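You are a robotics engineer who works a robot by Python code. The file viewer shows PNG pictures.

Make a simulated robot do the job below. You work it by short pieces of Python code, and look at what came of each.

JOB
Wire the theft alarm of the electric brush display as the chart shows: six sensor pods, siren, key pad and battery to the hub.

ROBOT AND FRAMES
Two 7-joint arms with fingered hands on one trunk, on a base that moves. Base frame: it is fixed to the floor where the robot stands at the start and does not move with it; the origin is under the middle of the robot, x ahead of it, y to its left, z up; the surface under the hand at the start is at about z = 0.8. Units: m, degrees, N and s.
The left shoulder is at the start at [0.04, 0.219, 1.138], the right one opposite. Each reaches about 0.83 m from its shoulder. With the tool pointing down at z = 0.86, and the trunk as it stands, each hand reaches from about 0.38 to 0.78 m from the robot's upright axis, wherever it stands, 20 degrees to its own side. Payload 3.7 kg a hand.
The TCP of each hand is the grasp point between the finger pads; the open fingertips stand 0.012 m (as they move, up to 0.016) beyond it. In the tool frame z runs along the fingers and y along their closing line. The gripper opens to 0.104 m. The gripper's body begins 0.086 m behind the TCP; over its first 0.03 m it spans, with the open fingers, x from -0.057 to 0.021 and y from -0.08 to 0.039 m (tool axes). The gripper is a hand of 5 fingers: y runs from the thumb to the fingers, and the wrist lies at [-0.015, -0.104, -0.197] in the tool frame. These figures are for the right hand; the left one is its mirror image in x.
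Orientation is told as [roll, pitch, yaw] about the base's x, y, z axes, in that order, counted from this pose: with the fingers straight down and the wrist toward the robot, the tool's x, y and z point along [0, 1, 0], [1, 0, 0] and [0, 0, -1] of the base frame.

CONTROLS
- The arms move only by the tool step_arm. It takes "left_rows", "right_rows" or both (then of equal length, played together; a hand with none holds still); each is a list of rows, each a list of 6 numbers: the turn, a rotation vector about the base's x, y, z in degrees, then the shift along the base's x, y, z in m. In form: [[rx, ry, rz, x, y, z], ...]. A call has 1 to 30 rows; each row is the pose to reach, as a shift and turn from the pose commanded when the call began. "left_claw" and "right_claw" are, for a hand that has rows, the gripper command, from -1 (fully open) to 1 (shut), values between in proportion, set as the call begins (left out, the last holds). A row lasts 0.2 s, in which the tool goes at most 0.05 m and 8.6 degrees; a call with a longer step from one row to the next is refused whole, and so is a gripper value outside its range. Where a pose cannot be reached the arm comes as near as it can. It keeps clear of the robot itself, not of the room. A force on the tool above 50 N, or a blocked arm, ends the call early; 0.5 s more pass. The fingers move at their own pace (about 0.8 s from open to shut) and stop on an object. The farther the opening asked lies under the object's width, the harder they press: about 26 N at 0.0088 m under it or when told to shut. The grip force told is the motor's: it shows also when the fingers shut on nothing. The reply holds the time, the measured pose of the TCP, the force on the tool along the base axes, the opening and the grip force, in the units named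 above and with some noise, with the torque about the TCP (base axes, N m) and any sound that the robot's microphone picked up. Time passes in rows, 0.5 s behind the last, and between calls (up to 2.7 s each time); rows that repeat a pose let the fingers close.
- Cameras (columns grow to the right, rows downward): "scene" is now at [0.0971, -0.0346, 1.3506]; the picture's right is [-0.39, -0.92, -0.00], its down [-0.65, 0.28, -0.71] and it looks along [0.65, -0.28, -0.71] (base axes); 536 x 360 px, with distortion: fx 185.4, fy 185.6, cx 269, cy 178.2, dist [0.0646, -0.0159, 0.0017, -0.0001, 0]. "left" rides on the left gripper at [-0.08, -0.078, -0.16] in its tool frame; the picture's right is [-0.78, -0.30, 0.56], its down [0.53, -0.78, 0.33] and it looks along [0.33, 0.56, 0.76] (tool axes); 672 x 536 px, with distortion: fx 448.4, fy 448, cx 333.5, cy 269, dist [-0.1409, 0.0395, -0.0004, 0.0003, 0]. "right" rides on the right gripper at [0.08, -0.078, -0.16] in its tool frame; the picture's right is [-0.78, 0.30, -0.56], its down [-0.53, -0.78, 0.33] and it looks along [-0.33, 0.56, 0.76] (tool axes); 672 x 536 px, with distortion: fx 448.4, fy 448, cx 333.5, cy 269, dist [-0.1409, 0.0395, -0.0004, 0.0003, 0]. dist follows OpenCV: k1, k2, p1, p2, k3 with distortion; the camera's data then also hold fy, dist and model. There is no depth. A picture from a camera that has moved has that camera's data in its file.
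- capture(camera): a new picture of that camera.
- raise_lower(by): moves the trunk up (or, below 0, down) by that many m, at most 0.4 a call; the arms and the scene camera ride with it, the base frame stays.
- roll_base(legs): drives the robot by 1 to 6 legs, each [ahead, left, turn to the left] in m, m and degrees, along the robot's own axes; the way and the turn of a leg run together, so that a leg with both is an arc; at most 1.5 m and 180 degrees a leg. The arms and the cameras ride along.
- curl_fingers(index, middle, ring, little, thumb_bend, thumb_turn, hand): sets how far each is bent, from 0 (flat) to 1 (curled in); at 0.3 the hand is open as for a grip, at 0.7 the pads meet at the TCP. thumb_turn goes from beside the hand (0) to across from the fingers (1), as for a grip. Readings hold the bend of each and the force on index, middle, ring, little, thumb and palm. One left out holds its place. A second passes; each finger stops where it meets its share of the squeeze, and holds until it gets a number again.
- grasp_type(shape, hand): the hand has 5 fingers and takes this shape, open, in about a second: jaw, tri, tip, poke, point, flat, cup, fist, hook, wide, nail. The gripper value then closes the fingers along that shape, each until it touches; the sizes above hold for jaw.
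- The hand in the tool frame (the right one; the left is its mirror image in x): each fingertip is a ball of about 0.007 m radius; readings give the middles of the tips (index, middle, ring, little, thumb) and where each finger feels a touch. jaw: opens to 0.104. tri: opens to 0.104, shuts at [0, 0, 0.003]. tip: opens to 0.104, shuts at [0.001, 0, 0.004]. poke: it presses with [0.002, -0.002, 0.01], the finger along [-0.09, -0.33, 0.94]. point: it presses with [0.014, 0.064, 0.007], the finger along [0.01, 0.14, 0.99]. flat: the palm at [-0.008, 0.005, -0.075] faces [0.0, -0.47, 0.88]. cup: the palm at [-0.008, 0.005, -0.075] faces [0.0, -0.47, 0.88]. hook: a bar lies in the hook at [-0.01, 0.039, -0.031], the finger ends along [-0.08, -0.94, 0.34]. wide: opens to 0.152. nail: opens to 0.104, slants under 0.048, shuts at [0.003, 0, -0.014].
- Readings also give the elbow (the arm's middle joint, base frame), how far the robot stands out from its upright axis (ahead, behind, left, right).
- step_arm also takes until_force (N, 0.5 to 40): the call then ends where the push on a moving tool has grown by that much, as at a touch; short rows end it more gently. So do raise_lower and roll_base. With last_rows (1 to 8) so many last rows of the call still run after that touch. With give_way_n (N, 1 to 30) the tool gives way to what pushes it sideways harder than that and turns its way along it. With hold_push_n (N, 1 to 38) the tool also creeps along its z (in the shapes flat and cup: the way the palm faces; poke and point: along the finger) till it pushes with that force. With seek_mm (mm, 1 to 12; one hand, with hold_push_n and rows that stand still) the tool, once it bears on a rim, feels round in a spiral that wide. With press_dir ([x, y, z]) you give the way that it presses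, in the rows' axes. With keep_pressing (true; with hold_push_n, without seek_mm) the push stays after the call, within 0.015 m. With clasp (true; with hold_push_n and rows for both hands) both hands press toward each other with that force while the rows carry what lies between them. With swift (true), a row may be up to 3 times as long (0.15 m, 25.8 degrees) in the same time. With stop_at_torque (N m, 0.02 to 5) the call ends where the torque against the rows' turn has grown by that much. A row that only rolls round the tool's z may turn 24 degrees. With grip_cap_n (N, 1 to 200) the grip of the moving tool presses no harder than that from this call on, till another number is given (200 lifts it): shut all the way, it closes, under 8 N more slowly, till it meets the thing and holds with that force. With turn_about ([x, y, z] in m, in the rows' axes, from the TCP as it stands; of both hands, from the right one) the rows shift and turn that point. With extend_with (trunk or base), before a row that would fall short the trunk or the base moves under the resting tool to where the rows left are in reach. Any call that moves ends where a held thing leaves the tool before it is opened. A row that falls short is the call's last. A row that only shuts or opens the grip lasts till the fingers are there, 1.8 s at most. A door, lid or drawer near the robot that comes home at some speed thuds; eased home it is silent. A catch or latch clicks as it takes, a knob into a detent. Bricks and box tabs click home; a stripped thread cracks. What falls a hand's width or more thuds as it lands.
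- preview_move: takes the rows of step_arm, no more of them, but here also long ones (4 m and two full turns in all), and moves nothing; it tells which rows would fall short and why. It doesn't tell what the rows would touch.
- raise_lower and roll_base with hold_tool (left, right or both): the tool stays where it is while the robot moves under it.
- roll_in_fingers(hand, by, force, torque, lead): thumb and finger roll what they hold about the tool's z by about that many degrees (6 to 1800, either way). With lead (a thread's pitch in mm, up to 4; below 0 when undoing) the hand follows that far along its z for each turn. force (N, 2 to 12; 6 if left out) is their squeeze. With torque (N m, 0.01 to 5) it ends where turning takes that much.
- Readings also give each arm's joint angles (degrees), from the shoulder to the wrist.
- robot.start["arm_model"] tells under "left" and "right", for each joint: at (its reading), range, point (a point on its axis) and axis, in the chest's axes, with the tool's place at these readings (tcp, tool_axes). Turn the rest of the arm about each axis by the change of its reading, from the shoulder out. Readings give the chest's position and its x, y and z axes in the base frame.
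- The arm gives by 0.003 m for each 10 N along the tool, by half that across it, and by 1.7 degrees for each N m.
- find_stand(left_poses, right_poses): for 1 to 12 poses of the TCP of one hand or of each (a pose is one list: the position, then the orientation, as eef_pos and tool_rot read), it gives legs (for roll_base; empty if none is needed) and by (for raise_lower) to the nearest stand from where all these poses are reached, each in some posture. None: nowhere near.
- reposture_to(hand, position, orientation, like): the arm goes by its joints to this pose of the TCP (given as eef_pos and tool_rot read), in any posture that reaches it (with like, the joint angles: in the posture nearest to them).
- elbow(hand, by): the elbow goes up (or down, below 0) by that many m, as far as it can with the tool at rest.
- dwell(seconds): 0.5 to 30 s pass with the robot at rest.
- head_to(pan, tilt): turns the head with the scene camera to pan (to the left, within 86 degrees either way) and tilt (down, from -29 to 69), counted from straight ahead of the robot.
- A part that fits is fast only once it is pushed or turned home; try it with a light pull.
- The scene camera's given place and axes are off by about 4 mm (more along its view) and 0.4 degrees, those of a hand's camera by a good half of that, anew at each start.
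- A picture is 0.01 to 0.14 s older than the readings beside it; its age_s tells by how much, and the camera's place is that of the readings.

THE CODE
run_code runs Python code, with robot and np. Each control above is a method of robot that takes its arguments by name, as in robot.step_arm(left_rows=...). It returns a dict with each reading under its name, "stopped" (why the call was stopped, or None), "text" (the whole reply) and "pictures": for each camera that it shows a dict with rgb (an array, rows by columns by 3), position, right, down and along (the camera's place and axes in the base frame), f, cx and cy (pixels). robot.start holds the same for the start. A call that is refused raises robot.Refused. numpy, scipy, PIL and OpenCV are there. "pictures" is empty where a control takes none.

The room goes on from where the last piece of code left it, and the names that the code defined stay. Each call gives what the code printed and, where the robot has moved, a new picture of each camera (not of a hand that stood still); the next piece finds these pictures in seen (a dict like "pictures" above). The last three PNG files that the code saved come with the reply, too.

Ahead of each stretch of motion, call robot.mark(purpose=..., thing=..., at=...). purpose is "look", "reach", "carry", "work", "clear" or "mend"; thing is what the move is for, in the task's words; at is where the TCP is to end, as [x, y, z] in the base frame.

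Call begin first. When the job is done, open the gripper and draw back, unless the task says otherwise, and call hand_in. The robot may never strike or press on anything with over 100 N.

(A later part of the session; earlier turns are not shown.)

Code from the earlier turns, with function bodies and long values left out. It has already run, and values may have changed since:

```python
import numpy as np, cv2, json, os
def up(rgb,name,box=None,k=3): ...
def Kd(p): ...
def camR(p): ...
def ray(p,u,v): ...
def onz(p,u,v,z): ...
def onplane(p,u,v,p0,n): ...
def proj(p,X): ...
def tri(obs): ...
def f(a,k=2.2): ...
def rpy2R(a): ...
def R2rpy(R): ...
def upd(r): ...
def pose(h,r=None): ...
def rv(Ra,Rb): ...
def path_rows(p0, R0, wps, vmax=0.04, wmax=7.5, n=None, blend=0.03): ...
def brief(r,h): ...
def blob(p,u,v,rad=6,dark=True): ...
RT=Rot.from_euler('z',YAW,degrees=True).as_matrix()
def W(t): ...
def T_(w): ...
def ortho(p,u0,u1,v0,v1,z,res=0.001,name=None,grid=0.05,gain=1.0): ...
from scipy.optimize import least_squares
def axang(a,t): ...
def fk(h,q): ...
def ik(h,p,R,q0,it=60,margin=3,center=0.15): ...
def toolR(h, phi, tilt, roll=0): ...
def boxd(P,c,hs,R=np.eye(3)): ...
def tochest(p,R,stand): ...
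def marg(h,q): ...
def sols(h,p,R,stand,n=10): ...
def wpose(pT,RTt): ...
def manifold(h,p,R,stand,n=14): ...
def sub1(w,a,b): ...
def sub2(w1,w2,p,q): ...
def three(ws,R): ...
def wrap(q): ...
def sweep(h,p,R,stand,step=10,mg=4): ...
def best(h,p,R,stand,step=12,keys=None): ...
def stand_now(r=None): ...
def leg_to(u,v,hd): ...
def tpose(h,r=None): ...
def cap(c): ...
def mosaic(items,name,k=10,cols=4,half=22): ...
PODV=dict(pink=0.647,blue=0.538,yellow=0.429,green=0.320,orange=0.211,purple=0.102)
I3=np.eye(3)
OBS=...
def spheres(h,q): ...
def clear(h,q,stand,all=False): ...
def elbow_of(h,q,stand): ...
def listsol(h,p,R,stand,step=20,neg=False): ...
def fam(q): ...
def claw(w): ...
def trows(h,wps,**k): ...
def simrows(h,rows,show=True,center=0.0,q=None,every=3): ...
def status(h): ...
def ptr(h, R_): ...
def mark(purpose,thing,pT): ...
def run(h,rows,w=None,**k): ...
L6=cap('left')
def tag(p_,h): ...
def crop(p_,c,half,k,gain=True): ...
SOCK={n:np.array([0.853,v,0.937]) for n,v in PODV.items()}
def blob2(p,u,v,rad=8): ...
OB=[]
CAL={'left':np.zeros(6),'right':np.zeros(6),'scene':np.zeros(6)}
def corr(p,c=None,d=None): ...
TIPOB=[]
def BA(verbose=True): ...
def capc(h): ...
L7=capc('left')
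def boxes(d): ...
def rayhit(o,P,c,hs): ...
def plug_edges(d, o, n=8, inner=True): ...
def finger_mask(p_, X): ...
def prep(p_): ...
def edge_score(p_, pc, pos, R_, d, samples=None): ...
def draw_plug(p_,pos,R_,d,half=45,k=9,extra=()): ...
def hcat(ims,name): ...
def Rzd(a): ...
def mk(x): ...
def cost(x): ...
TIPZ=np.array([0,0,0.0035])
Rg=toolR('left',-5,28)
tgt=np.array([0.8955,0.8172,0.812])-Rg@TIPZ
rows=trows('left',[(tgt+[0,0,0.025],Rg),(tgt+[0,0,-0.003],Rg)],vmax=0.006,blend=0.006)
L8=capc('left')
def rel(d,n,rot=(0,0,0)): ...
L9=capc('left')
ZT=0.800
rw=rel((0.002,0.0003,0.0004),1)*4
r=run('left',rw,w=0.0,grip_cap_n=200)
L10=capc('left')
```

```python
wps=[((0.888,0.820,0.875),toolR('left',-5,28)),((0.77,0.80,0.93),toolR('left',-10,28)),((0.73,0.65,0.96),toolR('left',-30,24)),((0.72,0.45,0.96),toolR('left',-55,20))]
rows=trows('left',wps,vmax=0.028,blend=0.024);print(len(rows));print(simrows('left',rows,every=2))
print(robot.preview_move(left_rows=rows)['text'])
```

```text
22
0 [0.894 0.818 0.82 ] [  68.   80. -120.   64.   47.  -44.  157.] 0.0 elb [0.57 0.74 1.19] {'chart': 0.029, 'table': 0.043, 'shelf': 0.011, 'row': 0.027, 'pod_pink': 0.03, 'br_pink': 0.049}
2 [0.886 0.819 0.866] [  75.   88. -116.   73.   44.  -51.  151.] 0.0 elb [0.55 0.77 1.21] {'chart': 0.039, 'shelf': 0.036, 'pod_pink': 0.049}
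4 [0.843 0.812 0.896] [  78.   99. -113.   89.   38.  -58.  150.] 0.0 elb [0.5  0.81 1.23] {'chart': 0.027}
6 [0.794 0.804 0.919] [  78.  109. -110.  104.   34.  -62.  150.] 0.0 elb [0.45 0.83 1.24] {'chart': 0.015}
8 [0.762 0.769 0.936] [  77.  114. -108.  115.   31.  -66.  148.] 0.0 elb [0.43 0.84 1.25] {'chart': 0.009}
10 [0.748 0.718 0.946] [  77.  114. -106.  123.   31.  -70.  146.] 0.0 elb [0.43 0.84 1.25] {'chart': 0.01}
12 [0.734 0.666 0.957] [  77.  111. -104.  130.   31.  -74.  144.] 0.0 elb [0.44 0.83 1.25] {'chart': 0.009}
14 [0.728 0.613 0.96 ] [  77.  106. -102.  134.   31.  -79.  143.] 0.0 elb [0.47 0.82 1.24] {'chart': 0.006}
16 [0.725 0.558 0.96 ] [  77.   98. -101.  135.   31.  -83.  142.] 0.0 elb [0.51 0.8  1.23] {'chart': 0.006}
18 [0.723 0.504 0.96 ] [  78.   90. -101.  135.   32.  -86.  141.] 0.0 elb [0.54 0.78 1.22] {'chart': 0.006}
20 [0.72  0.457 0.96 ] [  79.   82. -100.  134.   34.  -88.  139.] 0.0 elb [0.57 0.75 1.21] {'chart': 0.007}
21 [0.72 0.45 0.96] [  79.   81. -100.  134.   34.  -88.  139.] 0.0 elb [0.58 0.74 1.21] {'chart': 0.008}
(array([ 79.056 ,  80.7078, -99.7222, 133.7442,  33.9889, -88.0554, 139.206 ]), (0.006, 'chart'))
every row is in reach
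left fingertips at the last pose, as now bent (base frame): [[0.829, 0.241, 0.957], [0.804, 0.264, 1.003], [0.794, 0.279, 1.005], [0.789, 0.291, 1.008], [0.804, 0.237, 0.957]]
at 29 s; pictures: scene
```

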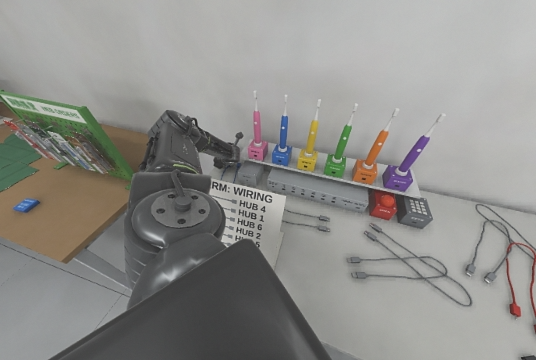

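```python
wps=[((0.888,0.820,0.875),toolR('left',-5,28)),((0.79,0.80,0.985),toolR('left',-10,28)),((0.75,0.65,1.01),toolR('left',-30,24)),((0.735,0.43,1.01),toolR('left',-55,20))]
rows=trows('left',wps,vmax=0.028,blend=0.024);print(len(rows));q,wst=simrows('left',rows,show=False);print(q,wst)
mark('carry','blue lead',wps[-1][0])
r=run('left',rows[:23])
```

```text
23
[ 82.9288  78.0379 -91.4411 131.9561  42.8412 -93.7836 133.2937] (0.011, 'shelf')
 t 34.7 stop: None | left [0.8254, 0.2201, 1.0083] [-20.3, -0.2, 19.1] F [0.6, 0.5, 0.5] M [-0.01, -0.01, -0.02] w 0.0133 gf 11.6 ff [9.9, 0.0, 0.1, 0.1, 9.8, 0.0] q [78.2, 79.0, -87.2, 132.2, 41.5, -92.9, 132.3]
   > left_touch: [[-0.0021, 0.0092, 0.004], -, -, -, [-0.0014, -0.0069, 0.0034]]
   > left joints allow a turn about the tool's z of: [80.0, -50.0]
 T [0.7358 0.434  1.0083] ptr [-55.3  20.3   0.2] elb [0.583 0.729 1.216] {}
at 35 s; pictures: scene, left
```

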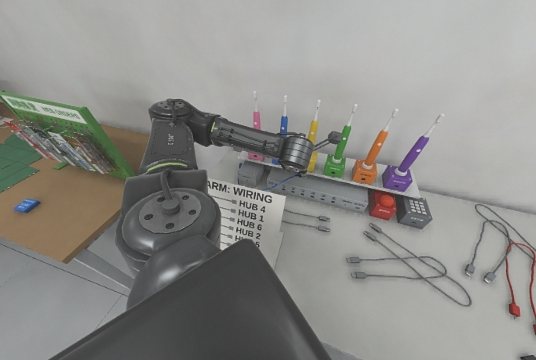

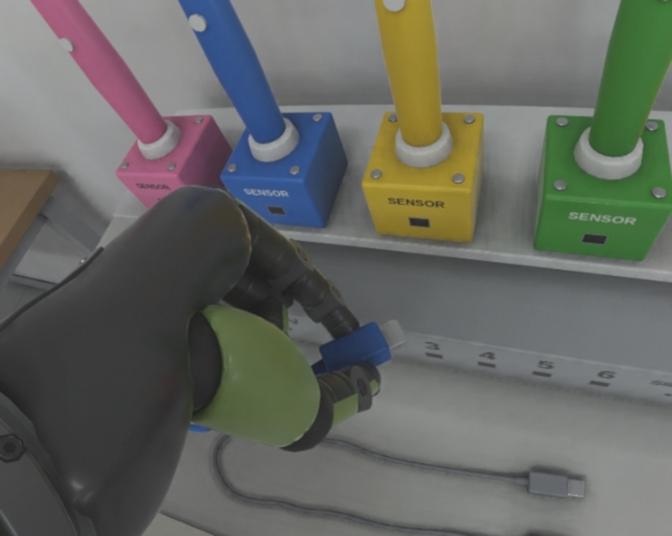

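```python
L11=capc('left');S6=cap('scene')
up(S6['rgb'],'a.png',(200,120,360,250),8)
def addobs(p_,names,tol=4):
    pc=corr(p_)
    for n in names:
        X=W(SOCK[n]);a=proj(pc,X)[0];dist=np.linalg.norm(X-pc['position']);rad=int(448*0.011/dist)+2
        if not(rad<a[0]<672-rad and rad<a[1]<536-rad):print('out',n);continue
        b=np.array(blob2(p_,*a,rad=rad));print(n,(b-a).round(1),end='; ')
        if np.abs(b-a).max()<tol:OB.append((p_,n,b))
    print()
addobs(L11,['blue','yellow','green','h3','h4','h5','h6'],tol=6)
mosaic([(L6,497,289),(L7,483,234),(L8,499,172),(L10,497,174)],'b.png',12,half=16)
```

```text
blue [-0.6  0.4]; yellow [-1.4  0.5]; green [-2.9  0.5]; h3 [-1.9 -0.3]; h4 [-2.2 -0.3]; h5 [-2.3 -0.4]; h6 [-2.8 -0.5];
at 35 s; pictures: a.png, b.png
```

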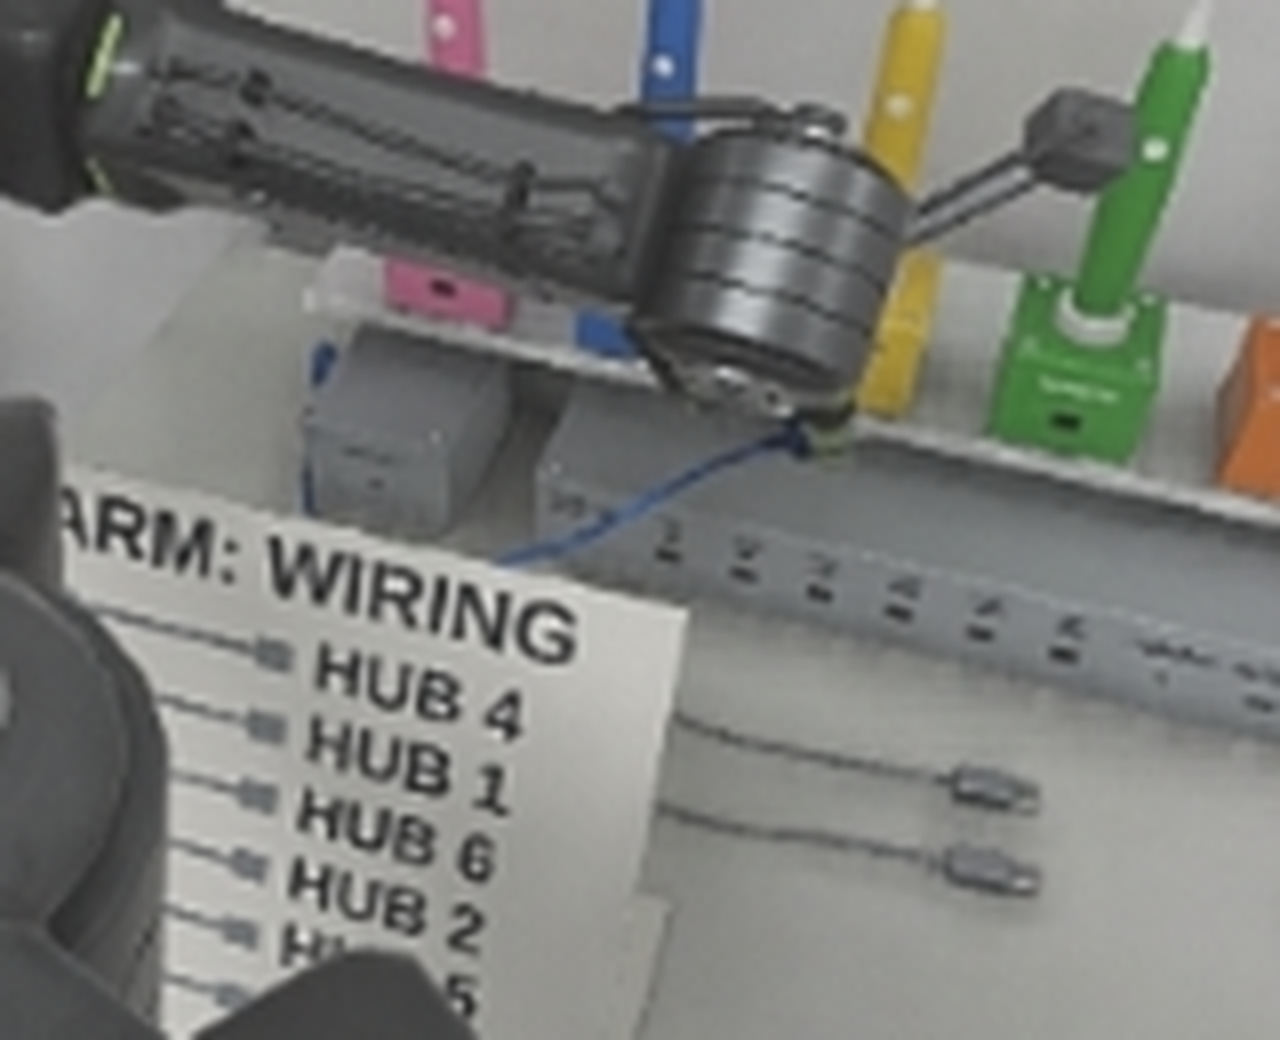

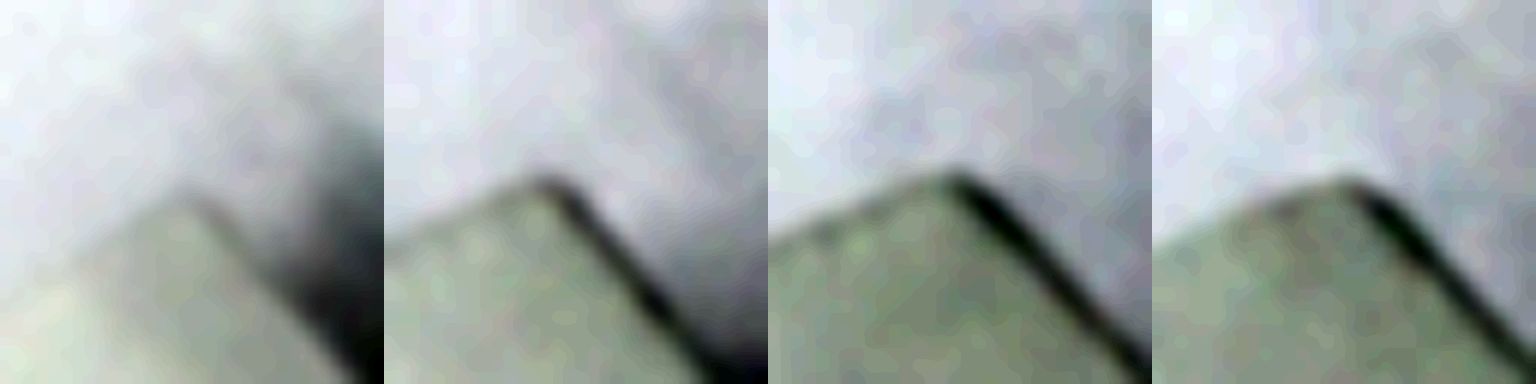

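```python
SOCK['Tc']=np.array([1.015,0.885,0.8])
for p_,uv in[(L6,(496.8,288.6)),(L7,(480.7,232.6)),(L8,(498.8,170.2)),(L10,(497.7,173.0))]:OB.append((p_,'Tc',np.array(uv)))
TIPOB.append((L6,L6['tips'][0],np.array([331.85,306.2])))
import inspect
def BA(verbose=True):
    names=sorted({n for _,n,_ in OB});pics=[]
    for p_,_,_ in OB:
        if not any(p_ is a for a in pics):pics.append(p_)
    groups=[[(names.index(n),uv) for q,n,uv in OB if q is p_] for p_ in pics]
    hub=[names.index(n) for n in names if n[0]=='h'];pods=[names.index(n) for n in names if n in PODV];low=[names.index(n) for n in names if n in('siren','keys','bat')];tb=[names.index(n) for n in names if n[0]=='T']
    def res(x,rep=False):
        cal={'left':x[:6],'right':x[6:12]};X=x[12:12+3*len(names)].reshape(-1,3);Dp=x[12+3*len(names):-5].reshape(-1,6);uh,zh,up_,zp,sl=x[-5:]
        out=[x[:3]/0.0022,x[3:6]/0.004,x[6:9]/0.0022,x[9:12]/0.004,(Dp[:,:3]/0.0007).ravel(),(Dp[:,3:]/0.0015).ravel()]
        for p_,g,d in zip(pics,groups,Dp):
            e=proj(corr(p_,cal[p_['hand']],d),X[[i for i,_ in g]]@RT.T)-np.array([uv for _,uv in g]);out.append((e/np.array([[0.8 if i in tb else 0.25] for i,_ in g])).ravel())
            if rep:print('  rms',np.sqrt((e**2).mean()).round(2),len(g),(d[:3]*1000).round(1),np.degrees(d[3:]).round(2))
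        out+= [(X[hub,0]-uh-sl*(X[hub,1]-0.35))/0.0002,(X[hub+low,2]-zh)/0.0002,(X[pods,0]-up_-sl*(X[pods,1]-0.35))/0.0003,(X[pods,2]-zp)/0.0002,(X[low,0]-uh-sl*(X[low,1]-0.35))/0.001,(X[tb,2]-ZT)/0.0007]
        for p_,tip,uv in TIPOB:
            pp,RR=p_['tool'];out.append((proj(corr(p_,cal[p_['hand']]),pp+RR@tip)[0]-uv)/1.2)
        return np.concatenate(out)
    x0=np.r_[CAL['left'],CAL['right'],np.concatenate([SOCK[n] for n in names]),np.zeros(6*len(pics)),0.798,0.832,0.853,0.937,0]
    so=least_squares(res,x0,x_scale=1e-3,loss='soft_l1',f_scale=2);x=so.x
    sd=np.sqrt(np.diag(np.linalg.inv(so.jac.T@so.jac)))
    CAL['left']=x[:6];CAL['right']=x[6:12]
    for i,n in enumerate(names):SOCK[n]=x[12+3*i:15+3*i]
    if verbose:res(x,True)
    for j,h in enumerate(('left','right')):print(h,(CAL[h][:3]*1000).round(1),np.degrees(CAL[h][3:]).round(2),'sd',(sd[6*j:6*j+3]*1000).round(1),np.degrees(sd[6*j+3:6*j+6]).round(2))
    print('uh,zh,up,zp,slope',x[-5:],sd[-5:]);print({n:round(float(SOCK[n][1]),4) for n in names})
BA()
def best2(h,p,R,stand,f_=lambda q:True,step=10):
    qs=[q for q in sweep(h,p,R,stand,step,mg=2) if f_(q)]
    if not qs:return None
    q=max(qs,key=lambda q:min(clear(h,q,stand)[0],0.03)*500+min(marg(h,q),25));return q.round().astype(int).tolist(),int(marg(h,q)),clear(h,q,stand)
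for z in (1.228,1.14):
  for hd in(-36,-50):
    for v in(0.05,-0.05,-0.15):
        st=(0.17,v,hd,z);print(z,hd,v,best2('left',(0.765,0.008,0.835),toolR('left',0,28),st,lambda q:q[5]<0 and q[0]>0 and q[2]<0))
```

```text
rms 0.1 13 [ 0.2 -0.4  0. ] [-0.01 -0.   -0.08]
  rms 0.04 7 [0.2 0.4 0.1] [ 0.05 -0.06  0.09]
  rms 0.05 9 [-0.1 -0.2 -0.6] [-0.03  0.05 -0.02]
  rms 0.07 15 [0.6 0.3 0. ] [ 0.02 -0.08  0.02]
  rms 0.13 2 [-0.3  0.2 -0.2] [ 0.02  0.04 -0.01]
  rms 0.03 2 [-0.1 -0.1 -0.1] [-0.01  0.02 -0.01]
  rms 0.05 7 [-0.6 -0.3  0.5] [-0.06  0.01  0.  ]
  rms 0.42 1 [-0.4 -0.2 -0.4] [-0.03  0.05  0.  ]
  rms 0.15 1 [0.1 0.2 0.2] [ 0.01 -0.01  0.01]
  rms 0.3 1 [0.4 0.2 0.4] [ 0.02 -0.04 -0.  ]
left [0.4 0.3 0.3] [ 0.09 -0.23  0.02] sd [0.6 0.6 1.4] [0.08 0.08 0.09]
right [0.4 1.2 0.4] [-0.18  0.05 -0.02] sd [1.9 2.  2. ] [0.17 0.17 0.18]
uh,zh,up,zp,slope [ 0.8013  0.8306  0.856   0.9379 -0.0025] [0.0009 0.0015 0.0009 0.0015 0.0019]
{'Tc': 0.8869, 'blue': 0.5416, 'green': 0.3217, 'h1': 0.5026, 'h12': 0.5517, 'h2': 0.4604, 'h3': 0.4185, 'h4': 0.3764, 'h5': 0.3345, 'h6': 0.2926, 'hk': 0.1986, 'hs': 0.2446, 'keys': 0.0065, 'orange': 0.2116, 'pink': 0.6515, 'purple': 0.1017, 'siren': 0.1115, 'yellow': 0.4315}
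1.228 -36 0.05 ([25, -7, -1, 78, -53, -104, 126], 11, (0.04, 'row'))
1.228 -36 -0.05 ([84, 43, -126, 94, 60, -91, -161], 10, (0.04, 'row'))
1.228 -36 -0.15 ([89, 57, -135, 103, 52, -86, -162], 9, (0.04, 'row'))
1.228 -50 0.05 ([84, 46, -126, 92, 67, -93, -155], 16, (0.04, 'row'))
1.228 -50 -0.05 ([77, 65, -120, 105, 54, -95, -157], 14, (0.04, 'row'))
1.228 -50 -0.15 ([86, 80, -134, 112, 45, -88, -160], 11, (0.04, 'row'))
1.14 -36 0.05 ([98, 27, -130, 88, 79, -95, -164], 8, (0.04, 'row'))
1.14 -36 -0.05 ([98, 47, -128, 104, 66, -98, -164], 7, (0.04, 'row'))
1.14 -36 -0.15 ([108, 63, -141, 113, 58, -93, -168], 3, (0.04, 'row'))
1.14 -50 0.05 ([98, 51, -128, 102, 73, -101, -158], 14, (0.04, 'row'))
1.14 -50 -0.05 ([96, 71, -125, 115, 60, -104, -162], 9, (0.04, 'row'))
1.14 -50 -0.15 None
at 35 s; pictures: none, as the robot has not moved
```

```python
for hd,v in[(-36,-0.1),(-36,-0.2),(-20,-0.2),(-20,-0.28),(-50,-0.15),(0,-0.28)]:
    st=(0.17,v,hd,1.228);print(st)
    for q in sweep('left',(0.775,0.0065,0.835),toolR('left',0,28),st,20,mg=0):
        if q[5]<0 and q[0]>-20 and q[0]<120 and -130<q[2]<70:print('   ',q.round(),elbow_of('left',q,st).round(2))
```

```text
(0.17, -0.1, -36, 1.228)
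    [  76.   54. -114.   97.   50.  -95. -168.] [0.63 0.14 1.17]
    [ 20. -17.  33.  97. -64. -80.  99.] [ 0.38 -0.08  0.95]
    [ 14.  -4.  18.  97. -52. -93. 107.] [ 0.4  -0.01  0.93]
    [  11.   10.    4.   97.  -38. -104.  118.] [0.43 0.05 0.93]
    [  12.   24.  -10.   97.  -21. -111.  133.] [0.47 0.11 0.95]
    [  17.   38.  -27.   97.   -1. -114.  149.] [0.52 0.15 0.99]
    [  29.   49.  -49.   97.   18. -112.  166.] [0.56 0.17 1.04]
(0.17, -0.2, -36, 1.228)
    [ 30. -21.  60. 103. -62. -61.  78.] [ 0.4  -0.22  0.97]
    [ 17. -12.  44. 103. -53. -75.  87.] [ 0.39 -0.15  0.93]
    [  8.   1.  29. 103. -43. -87.  98.] [ 0.39 -0.07  0.92]
    [  2.  14.  17. 103. -31. -97. 111.] [0.41 0.01 0.92]
    [  -1.   29.    5.  103.  -17. -104.  126.] [0.44 0.07 0.95]
    [  -0.   44.   -8.  103.   -1. -106.  143.] [0.48 0.12 1.  ]
    [   7.   59.  -28.  103.   16. -104.  160.] [0.52 0.15 1.06]
(0.17, -0.2, -20, 1.228)
    [ 54.  49. -82.  91.  29. -98. 167.] [0.53 0.14 1.1 ]
    [ 24. -19.  31.  91. -62. -71.  91.] [ 0.38 -0.14  0.96]
    [ 19.  -6.  15.  91. -50. -84. 100.] [ 0.38 -0.07  0.94]
    [ 17.   7.   1.  91. -37. -94. 110.] [ 0.4  -0.01  0.93]
    [  18.   21.  -14.   91.  -22. -101.  123.] [0.42 0.06 0.95]
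    [  24.   33.  -32.   91.   -5. -104.  138.] [0.46 0.11 0.99]
    [  36.   43.  -54.   91.   12. -103.  153.] [0.5  0.14 1.04]
(0.17, -0.28, -20, 1.228)
    [ 46.  59. -73.  93.  26. -91. 161.] [0.5  0.12 1.11]
    [ 36. -23.  58.  93. -63. -55.  72.] [ 0.42 -0.25  0.99]
    [ 25. -13.  40.  93. -54. -67.  81.] [ 0.4  -0.19  0.95]
    [ 17.  -2.  24.  93. -44. -79.  91.] [ 0.39 -0.12  0.93]
    [ 13.  12.  10.  93. -32. -88. 103.] [ 0.39 -0.05  0.93]
    [ 12.  26.  -4.  93. -18. -94. 117.] [0.4  0.01 0.95]
    [ 15.  39. -20.  93.  -4. -97. 132.] [0.43 0.07 0.99]
    [ 25.  51. -41.  93.  11. -96. 147.] [0.46 0.1  1.05]
(0.17, -0.15, -50, 1.228)
    [  82.   81. -129.  110.   45.  -88. -163.] [0.64 0.11 1.21]
    [ 25. -17.  66. 110. -58. -67.  81.] [ 0.4  -0.19  0.95]
    [ 11.  -9.  50. 110. -50. -81.  91.] [ 0.39 -0.12  0.92]
    [  1.   3.  37. 110. -40. -93. 103.] [ 0.4  -0.04  0.91]
    [  -8.   16.   26.  110.  -28. -102.  117.] [0.42 0.04 0.93]
    [ -14.   31.   17.  110.  -13. -108.  134.] [0.46 0.11 0.96]
    [ -18.   46.    7.  110.    4. -110.  152.] [0.51 0.15 1.01]
    [ -18.   62.   -6.  110.   20. -106.  169.] [0.56 0.16 1.08]
(0.17, -0.28, 0, 1.228)
    [ 60.  30. -84.  73.  24. -87. 151.] [0.46 0.08 1.09]
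    [  73.   29. -107.   73.   39.  -81.  162.] [0.48 0.08 1.14]
    [  85.   24. -128.   73.   52.  -72.  171.] [0.5  0.06 1.19]
    [ 29. -12.  10.  73. -52. -72.  96.] [ 0.38 -0.12  0.97]
    [ 29.  -1.  -6.  73. -38. -81. 105.] [ 0.38 -0.07  0.96]
    [ 32.  10. -23.  73. -23. -88. 115.] [ 0.39 -0.01  0.97]
    [ 38.  20. -41.  73.  -8. -91. 127.] [0.41 0.04 1.  ]
    [ 48.  27. -61.  73.   8. -91. 139.] [0.43 0.07 1.04]
at 35 s; pictures: none, as the robot has not moved
```

```python
lg=leg_to(0.17,-0.20,-20);print(lg)
mark('carry','blue lead',(0.694,0.013,1.008))
r=upd(robot.roll_base(legs=[lg],until_force=5));brief(r,'left');status('left');print(stand_now(),r['stands out'])
r=upd(robot.head_to(pan=52,tilt=40))
S7=cap('scene');L12=capc('left')
up(S7['rgb'],'a.png',None,3)
```

```text
[0.2708353587860274, -0.512837164188379, 16.80000000000001]
 t 46.4 stop: None | left [0.6864, -0.1516, 1.0083] [-20.4, -0.2, 36.7] F [0.1, -0.2, 0.0] M [0.0, -0.02, 0.0] w 0.0133 gf 12.5 ff [10.7, 0.0, 0.0, 0.0, 10.6, 0.1] q [78.2, 79.0, -87.2, 132.2, 41.5, -92.9, 132.3]
   > left_touch: [[-0.001, 0.0088, 0.0033], -, -, -, [-0.0009, -0.0081, 0.0026]]
 T [0.7019 0.0386 1.0083] ptr [-37.7  20.4   0.2] elb [0.465 0.278 1.219] {}
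(np.float64(0.18184541410551566), np.float64(-0.18387151864493184), -18.9, np.float64(1.2322999999999997)) [0.436, 0.29, 0.593, 0.602]
at 48 s; pictures: scene, right, left, a.png
```

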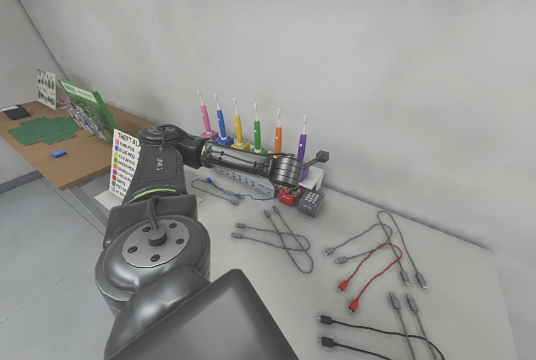

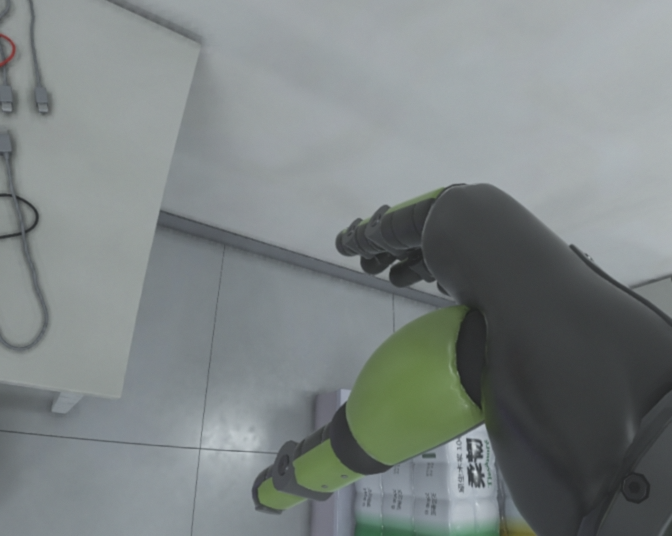

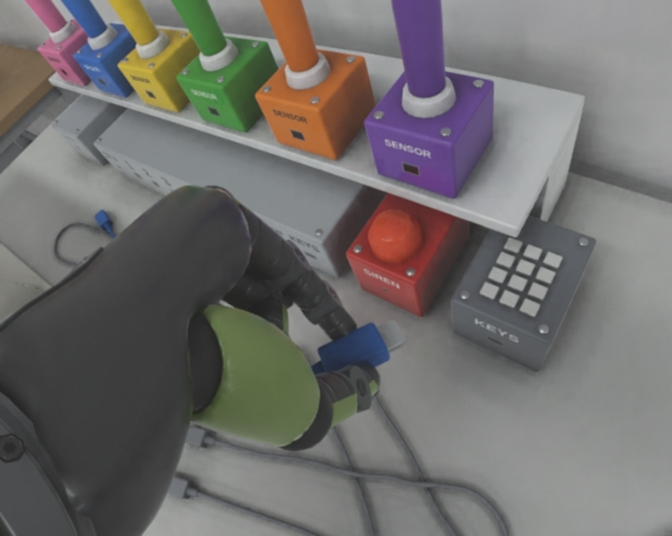

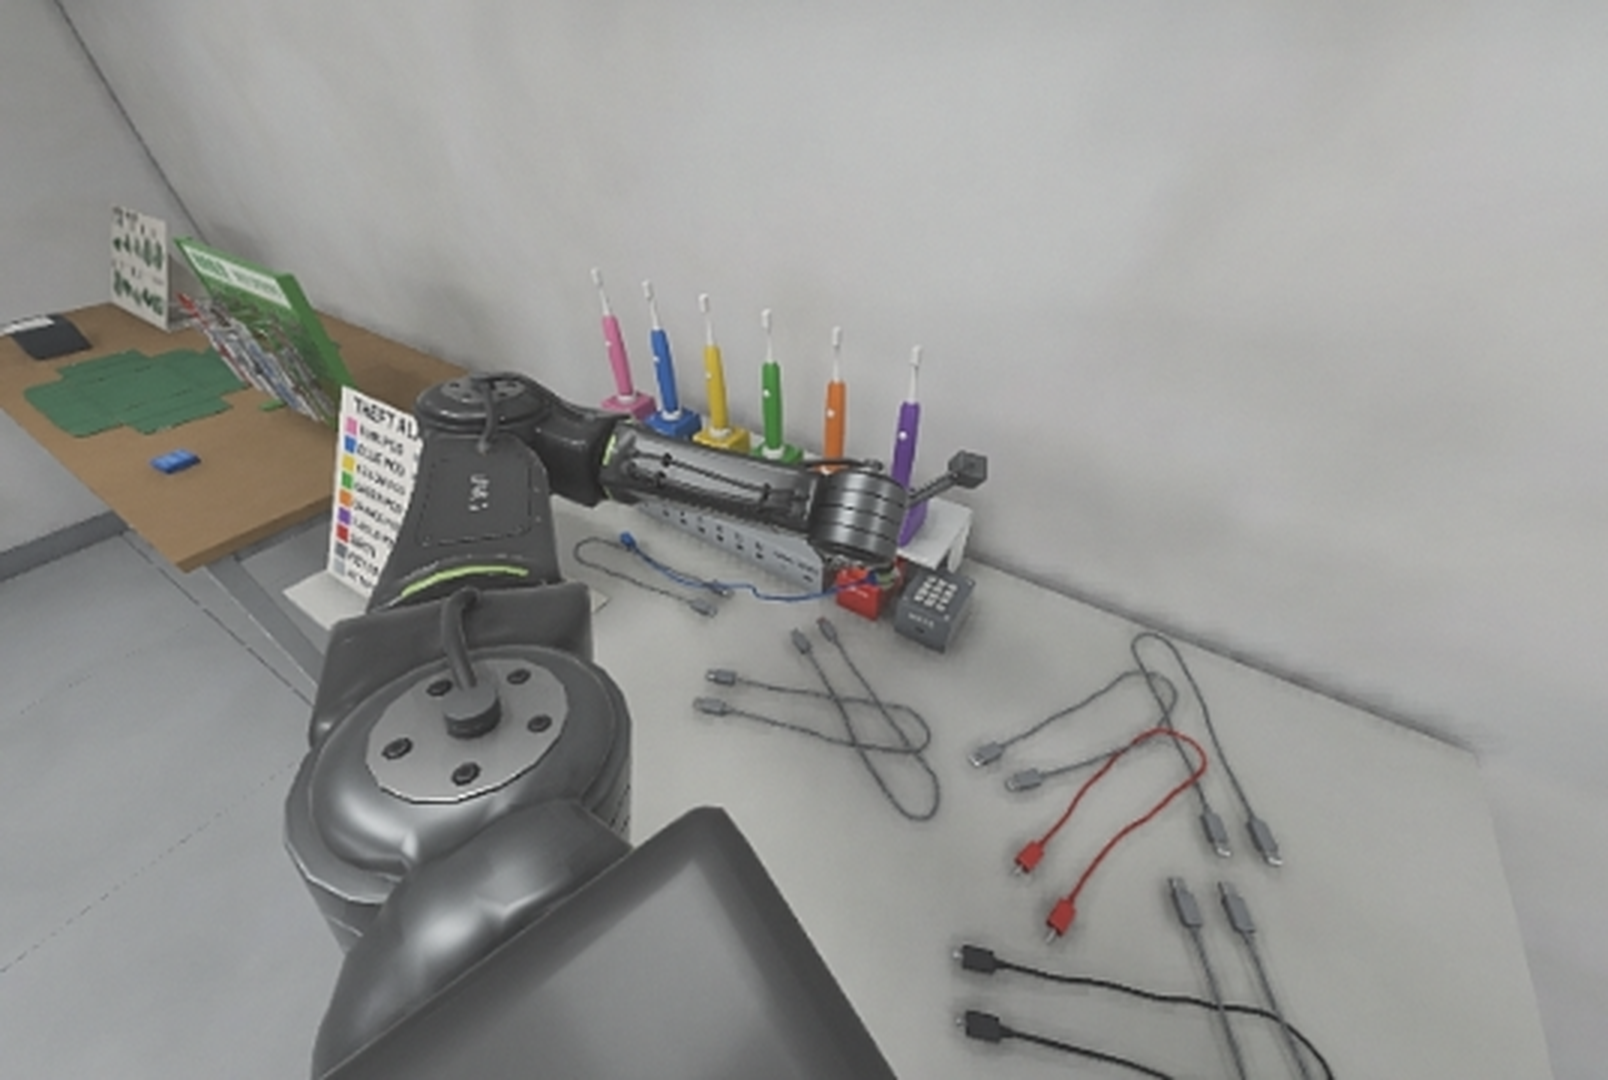

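```python
addobs(L12,['purple','orange','green','yellow','keys','hk','siren'],tol=5)
BA(False)
a=ortho(S7,0.5,0.85,-0.1,0.7,0.805,0.0006,None,0.05);a.save('a.png')
ortho(corr(L12),0.55,0.85,0.35,0.75,0.805,0.0004,'b.png',0.05)
```

```text
purple [0.  0.7]; orange [-0.2  0.5]; green [-0.3  0.6]; yellow [-0.5  0.4]; keys [-0.4  0.5]; hk [-0.5  0.5]; siren [-0.6  0.7]; 
left [0.3 0.2 0.5] [ 0.07 -0.19  0.03] sd [0.6 0.6 1.4] [0.08 0.07 0.07]
right [0.3 1.3 0.4] [-0.19  0.05 -0.04] sd [1.9 2.  2. ] [0.17 0.16 0.18]
uh,zh,up,zp,slope [ 0.8012  0.8304  0.856   0.9375 -0.0024] [0.0007 0.0015 0.0007 0.0014 0.0015]
{'Tc': 0.8868, 'blue': 0.5416, 'green': 0.3216, 'h1': 0.5025, 'h12': 0.5516, 'h2': 0.4603, 'h3': 0.4185, 'h4': 0.3763, 'h5': 0.3345, 'h6': 0.2925, 'hk': 0.1986, 'hs': 0.2445, 'keys': 0.0064, 'orange': 0.2115, 'pink': 0.6515, 'purple': 0.1015, 'siren': 0.1115, 'yellow': 0.4315}
at 48 s; pictures: a.png, b.png
```

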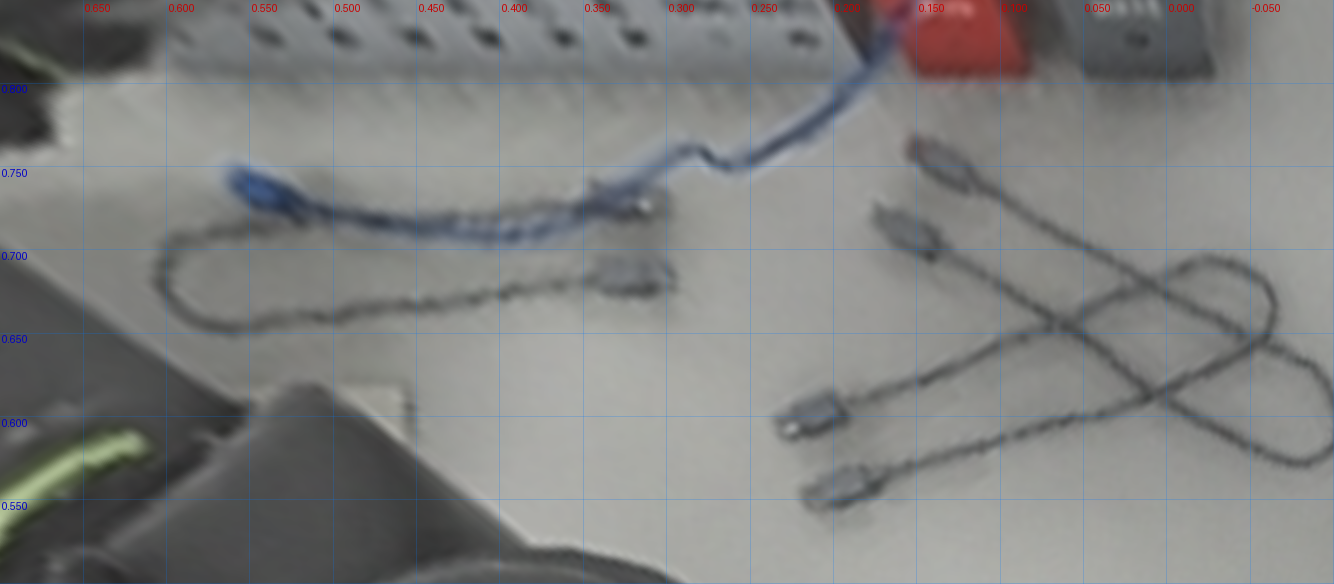

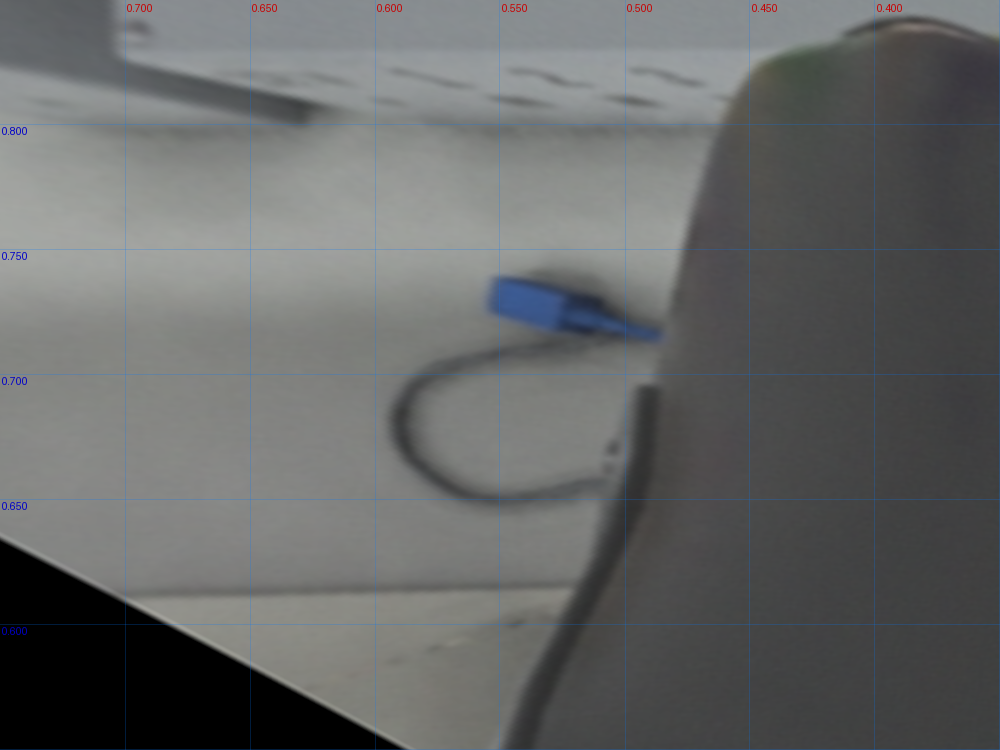

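```python
wps=[((0.79,-0.08,1.01),toolR('left',-60,22)),((0.79,-0.17,1.0),toolR('left',-70,22)),((0.70,-0.27,0.99),toolR('left',-75,24))]
rows=trows('left',wps,vmax=0.028,blend=0.03);print(len(rows));q,wst=simrows('left',rows,every=3);print(wst)
wps2=wps+[((0.66,-0.10,0.92),toolR('left',-35,28)),((0.735,0.0065,0.85),toolR('left',0,28))]
rows2=trows('left',wps2,vmax=0.035,blend=0.03);print(len(rows2));q,wst=simrows('left',rows2,every=3);print(wst)
print(robot.preview_move(left_rows=rows2[:30])['text'])
```

```text
16
0 [0.706 0.034 1.008] [ 78.  78. -87. 131.  41. -92. 132.] 0.0 elb [0.47 0.28 1.22] {}
3 [ 0.749 -0.025  1.009] [ 79.  69. -87. 122.  41. -85. 123.] 0.0 elb [0.51 0.25 1.21] {}
6 [ 0.788 -0.092  1.008] [ 80.  59. -87. 112.  42. -77. 114.] 0.0 elb [0.54 0.2  1.2 ] {}
9 [ 0.784 -0.17   1.   ] [ 80.  49. -88. 107.  41. -75. 112.] 0.0 elb [0.57 0.16 1.19] {}
12 [ 0.735 -0.231  0.994] [ 79.  42. -88. 112.  38. -81. 119.] 0.0 elb [0.59 0.12 1.18] {}
15 [ 0.7  -0.27  0.99] [ 78.  35. -89. 114.  35. -85. 123.] 0.0 elb [0.59 0.09 1.18] {}
(0.141, 'br_purple')
23
0 [0.707 0.032 1.008] [ 78.  78. -87. 131.  41. -92. 132.] 0.0 elb [0.47 0.27 1.22] {}
3 [ 0.762 -0.042  1.009] [ 80.  67. -87. 119.  41. -83. 120.] 0.0 elb [0.52 0.24 1.21] {}
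6 [ 0.79  -0.134  1.004] [ 80.  54. -87. 109.  42. -76. 112.] 0.0 elb [0.56 0.18 1.2 ] {}
9 [ 0.745 -0.22   0.995] [ 79.  43. -88. 111.  38. -80. 117.] 0.0 elb [0.58 0.13 1.19] {}
12 [ 0.689 -0.224  0.971] [ 74.  39. -90. 120.  31. -93. 134.] 0.0 elb [0.59 0.11 1.16] {}
15 [ 0.668 -0.134  0.934] [  66.   46.  -92.  128.   24. -105.  154.] 0.0 elb [0.56 0.15 1.14] {}
18 [ 0.689 -0.059  0.893] [  60.   50.  -90.  120.   25. -108.  167.] 0.0 elb [0.54 0.17 1.12] {}
21 [0.731 0.001 0.854] [  50.   49.  -78.  103.   25. -108.  170.] 0.0 elb [0.53 0.17 1.09] {}
22 [0.735 0.006 0.85 ] [  49.   48.  -77.  102.   25. -108.  170.] 0.0 elb [0.53 0.17 1.09] {}
(0.07, 'row')
every row is in reach
left fingertips at the last pose, as now bent (base frame): [[0.715, -0.181, 0.848], [0.675, -0.185, 0.899], [0.657, -0.182, 0.897], [0.644, -0.181, 0.896], [0.708, -0.206, 0.848]]
at 48 s; pictures: scene
```

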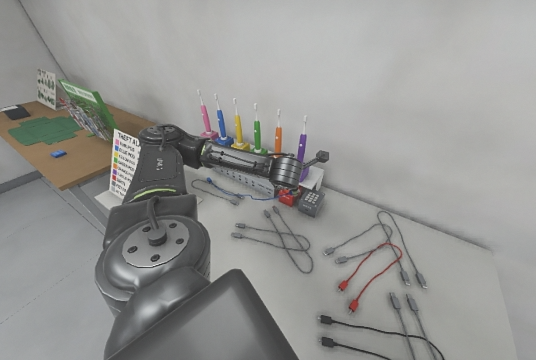

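```python
mark('carry','blue lead',wps[-1][0])
r=run('left',rows)
S8=cap('scene');L13=capc('left')
ortho(S8,0.45,0.85,-0.3,0.7,0.805,0.0007,'a.png',0.05)
up(L8['rgb'],'b.png',(305,300,485,490),7)
```

```text
t 51.2 stop: None | left [0.6008, -0.4506, 0.9898] [-23.9, 0.3, -0.5] F [0.3, -0.5, -0.7] M [0.0, 0.01, -0.03] w 0.0132 gf 11.8 ff [10.6, 0.0, 0.2, 0.0, 10.5, 0.0] q [77.8, 35.6, -88.6, 114.6, 35.7, -85.4, 123.3]
   > left_touch: [[-0.0013, 0.0091, 0.0035], -, -, -, [-0.0002, -0.0065, 0.0029]]
   > left joints allow a turn about the tool's z of: [360.0, -70.0]
 T [ 0.6998 -0.2724  0.9898] ptr [-74.9  23.9  -0.3] elb [0.595 0.085 1.174] {}
at 51 s; pictures: scene, left, a.png, b.png
```

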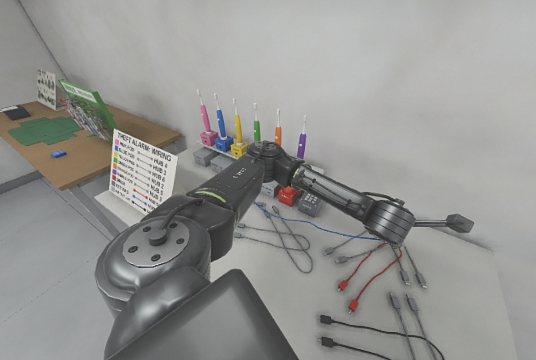

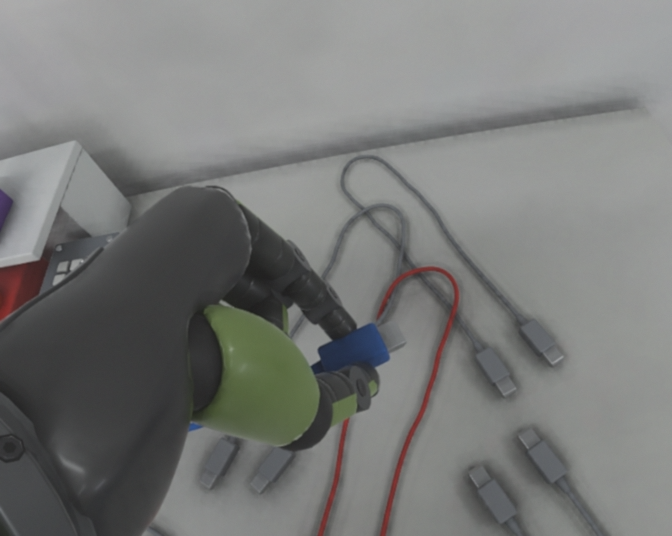

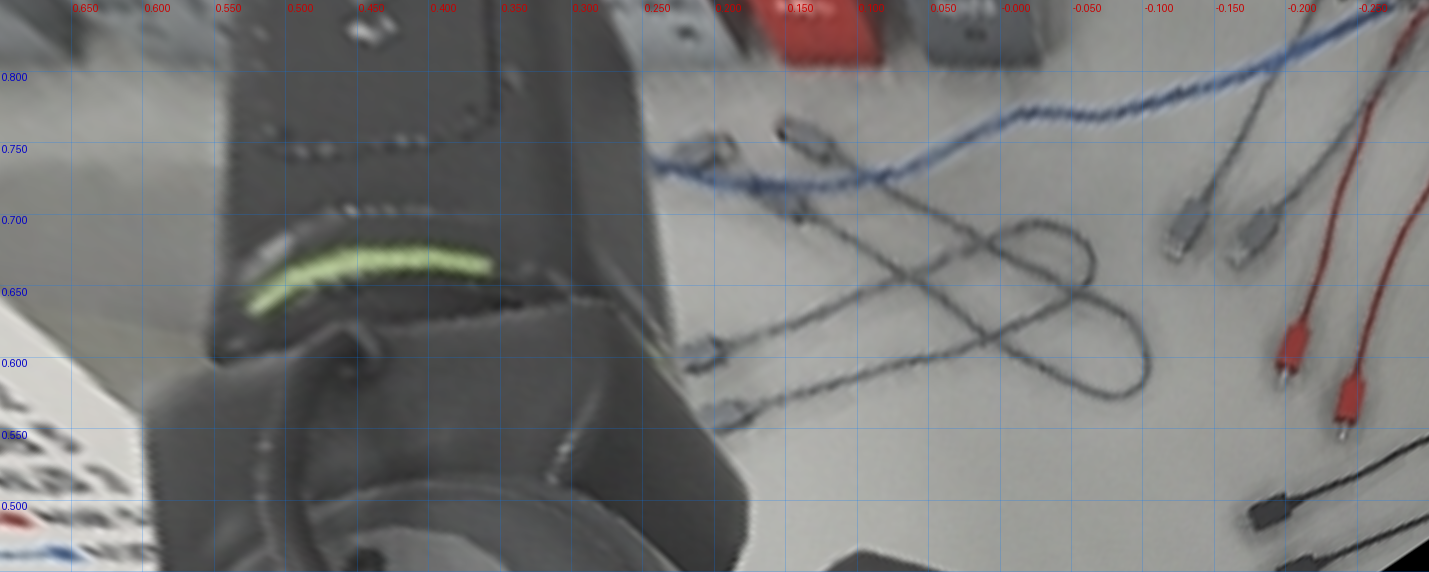

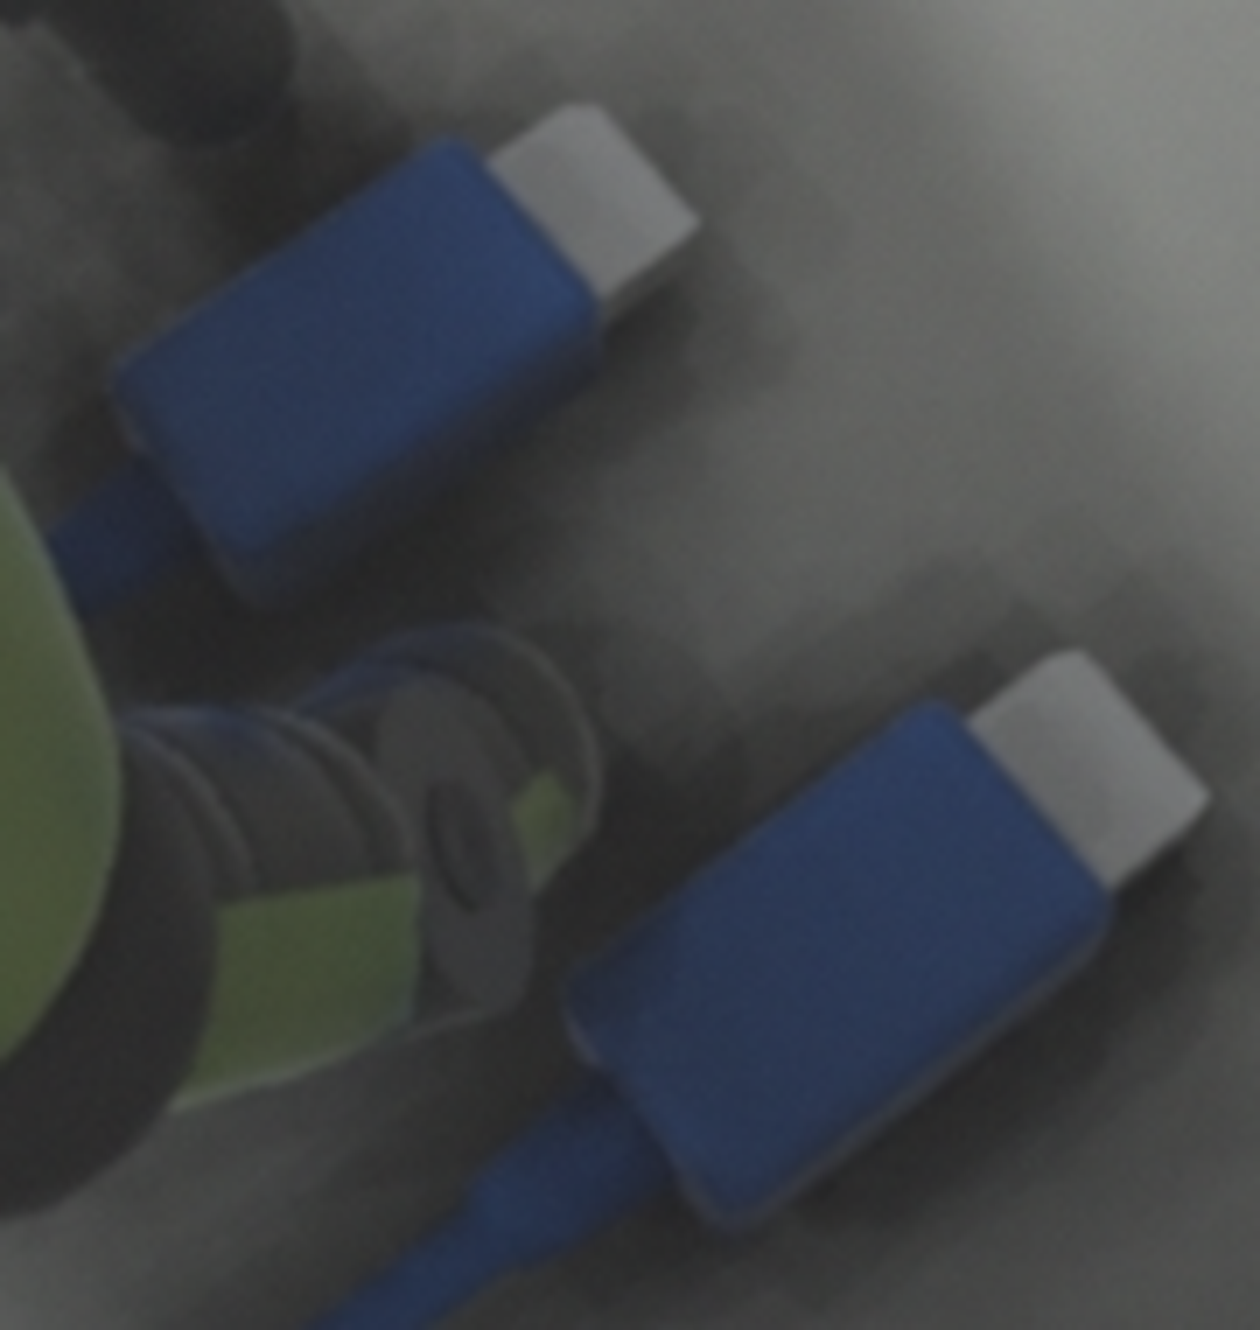

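```python
def uncrop(a,org,k): return ((a[0]+.5)/k-.5+org[0],(a[1]+.5)/k-.5+org[1])
pc=corr(L8)
for H in(0.010,0.012):
  for pts,nose in [([(452,132),(598,305),(248,560),(108,385)],[(590,95),(700,220)]),([(938,692),(1115,900),(735,1225),(558,990)],[(1075,640),(1210,797)])]:
    P=np.array([T_(onz(pc,*uncrop(a,(305,300),7),ZT+H)) for a in pts]);N=np.array([T_(onz(pc,*uncrop(a,(305,300),7),ZT+H/2+0.0022)) for a in nose])
    c=P.mean(0);ax=(P[0]+P[1]-P[2]-P[3])/2;L_=np.linalg.norm(ax);ax/=L_;lat=np.cross([0,0,1],ax)
    print(H,c,'L',round(L_,4),'W',((P[0]+P[3]-P[1]-P[2])/2@lat).round(4),'ang',np.degrees(np.arctan2(ax[1],ax[0])).round(1),'nose',(N-c)@ax,(N-c)@lat)
  print('bottom',T_(onz(pc,*uncrop((258,605),(305,300),7),ZT)),T_(onz(pc,*uncrop((248,560),(305,300),7),ZT+H)))
mosaic([(L10,366,346),(L11,366,346),(L12,366,346),(L13,366,346)],'a.png',8,cols=2,half=50)
```

```text
0.01 [0.8978 0.8178 0.81  ] L 0.0272 W 0.015 ang 13.3 nose [0.0231 0.0228] [ 0.0052 -0.0062]
0.01 [0.9075 0.7723 0.81  ] L 0.0278 W 0.0154 ang 13.3 nose [0.0231 0.0226] [ 0.0054 -0.0064]
bottom [0.886  0.8082 0.8   ] [0.8863 0.8075 0.81  ]
0.012 [0.8976 0.8169 0.812 ] L 0.0269 W 0.0148 ang 13.3 nose [0.0232 0.0229] [ 0.0056 -0.0058]
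0.012 [0.9073 0.7719 0.812 ] L 0.0275 W 0.0152 ang 13.3 nose [0.0231 0.0227] [ 0.0055 -0.0062]
bottom [0.886  0.8082 0.8   ] [0.8863 0.8068 0.812 ]
at 51 s; pictures: a.png
```

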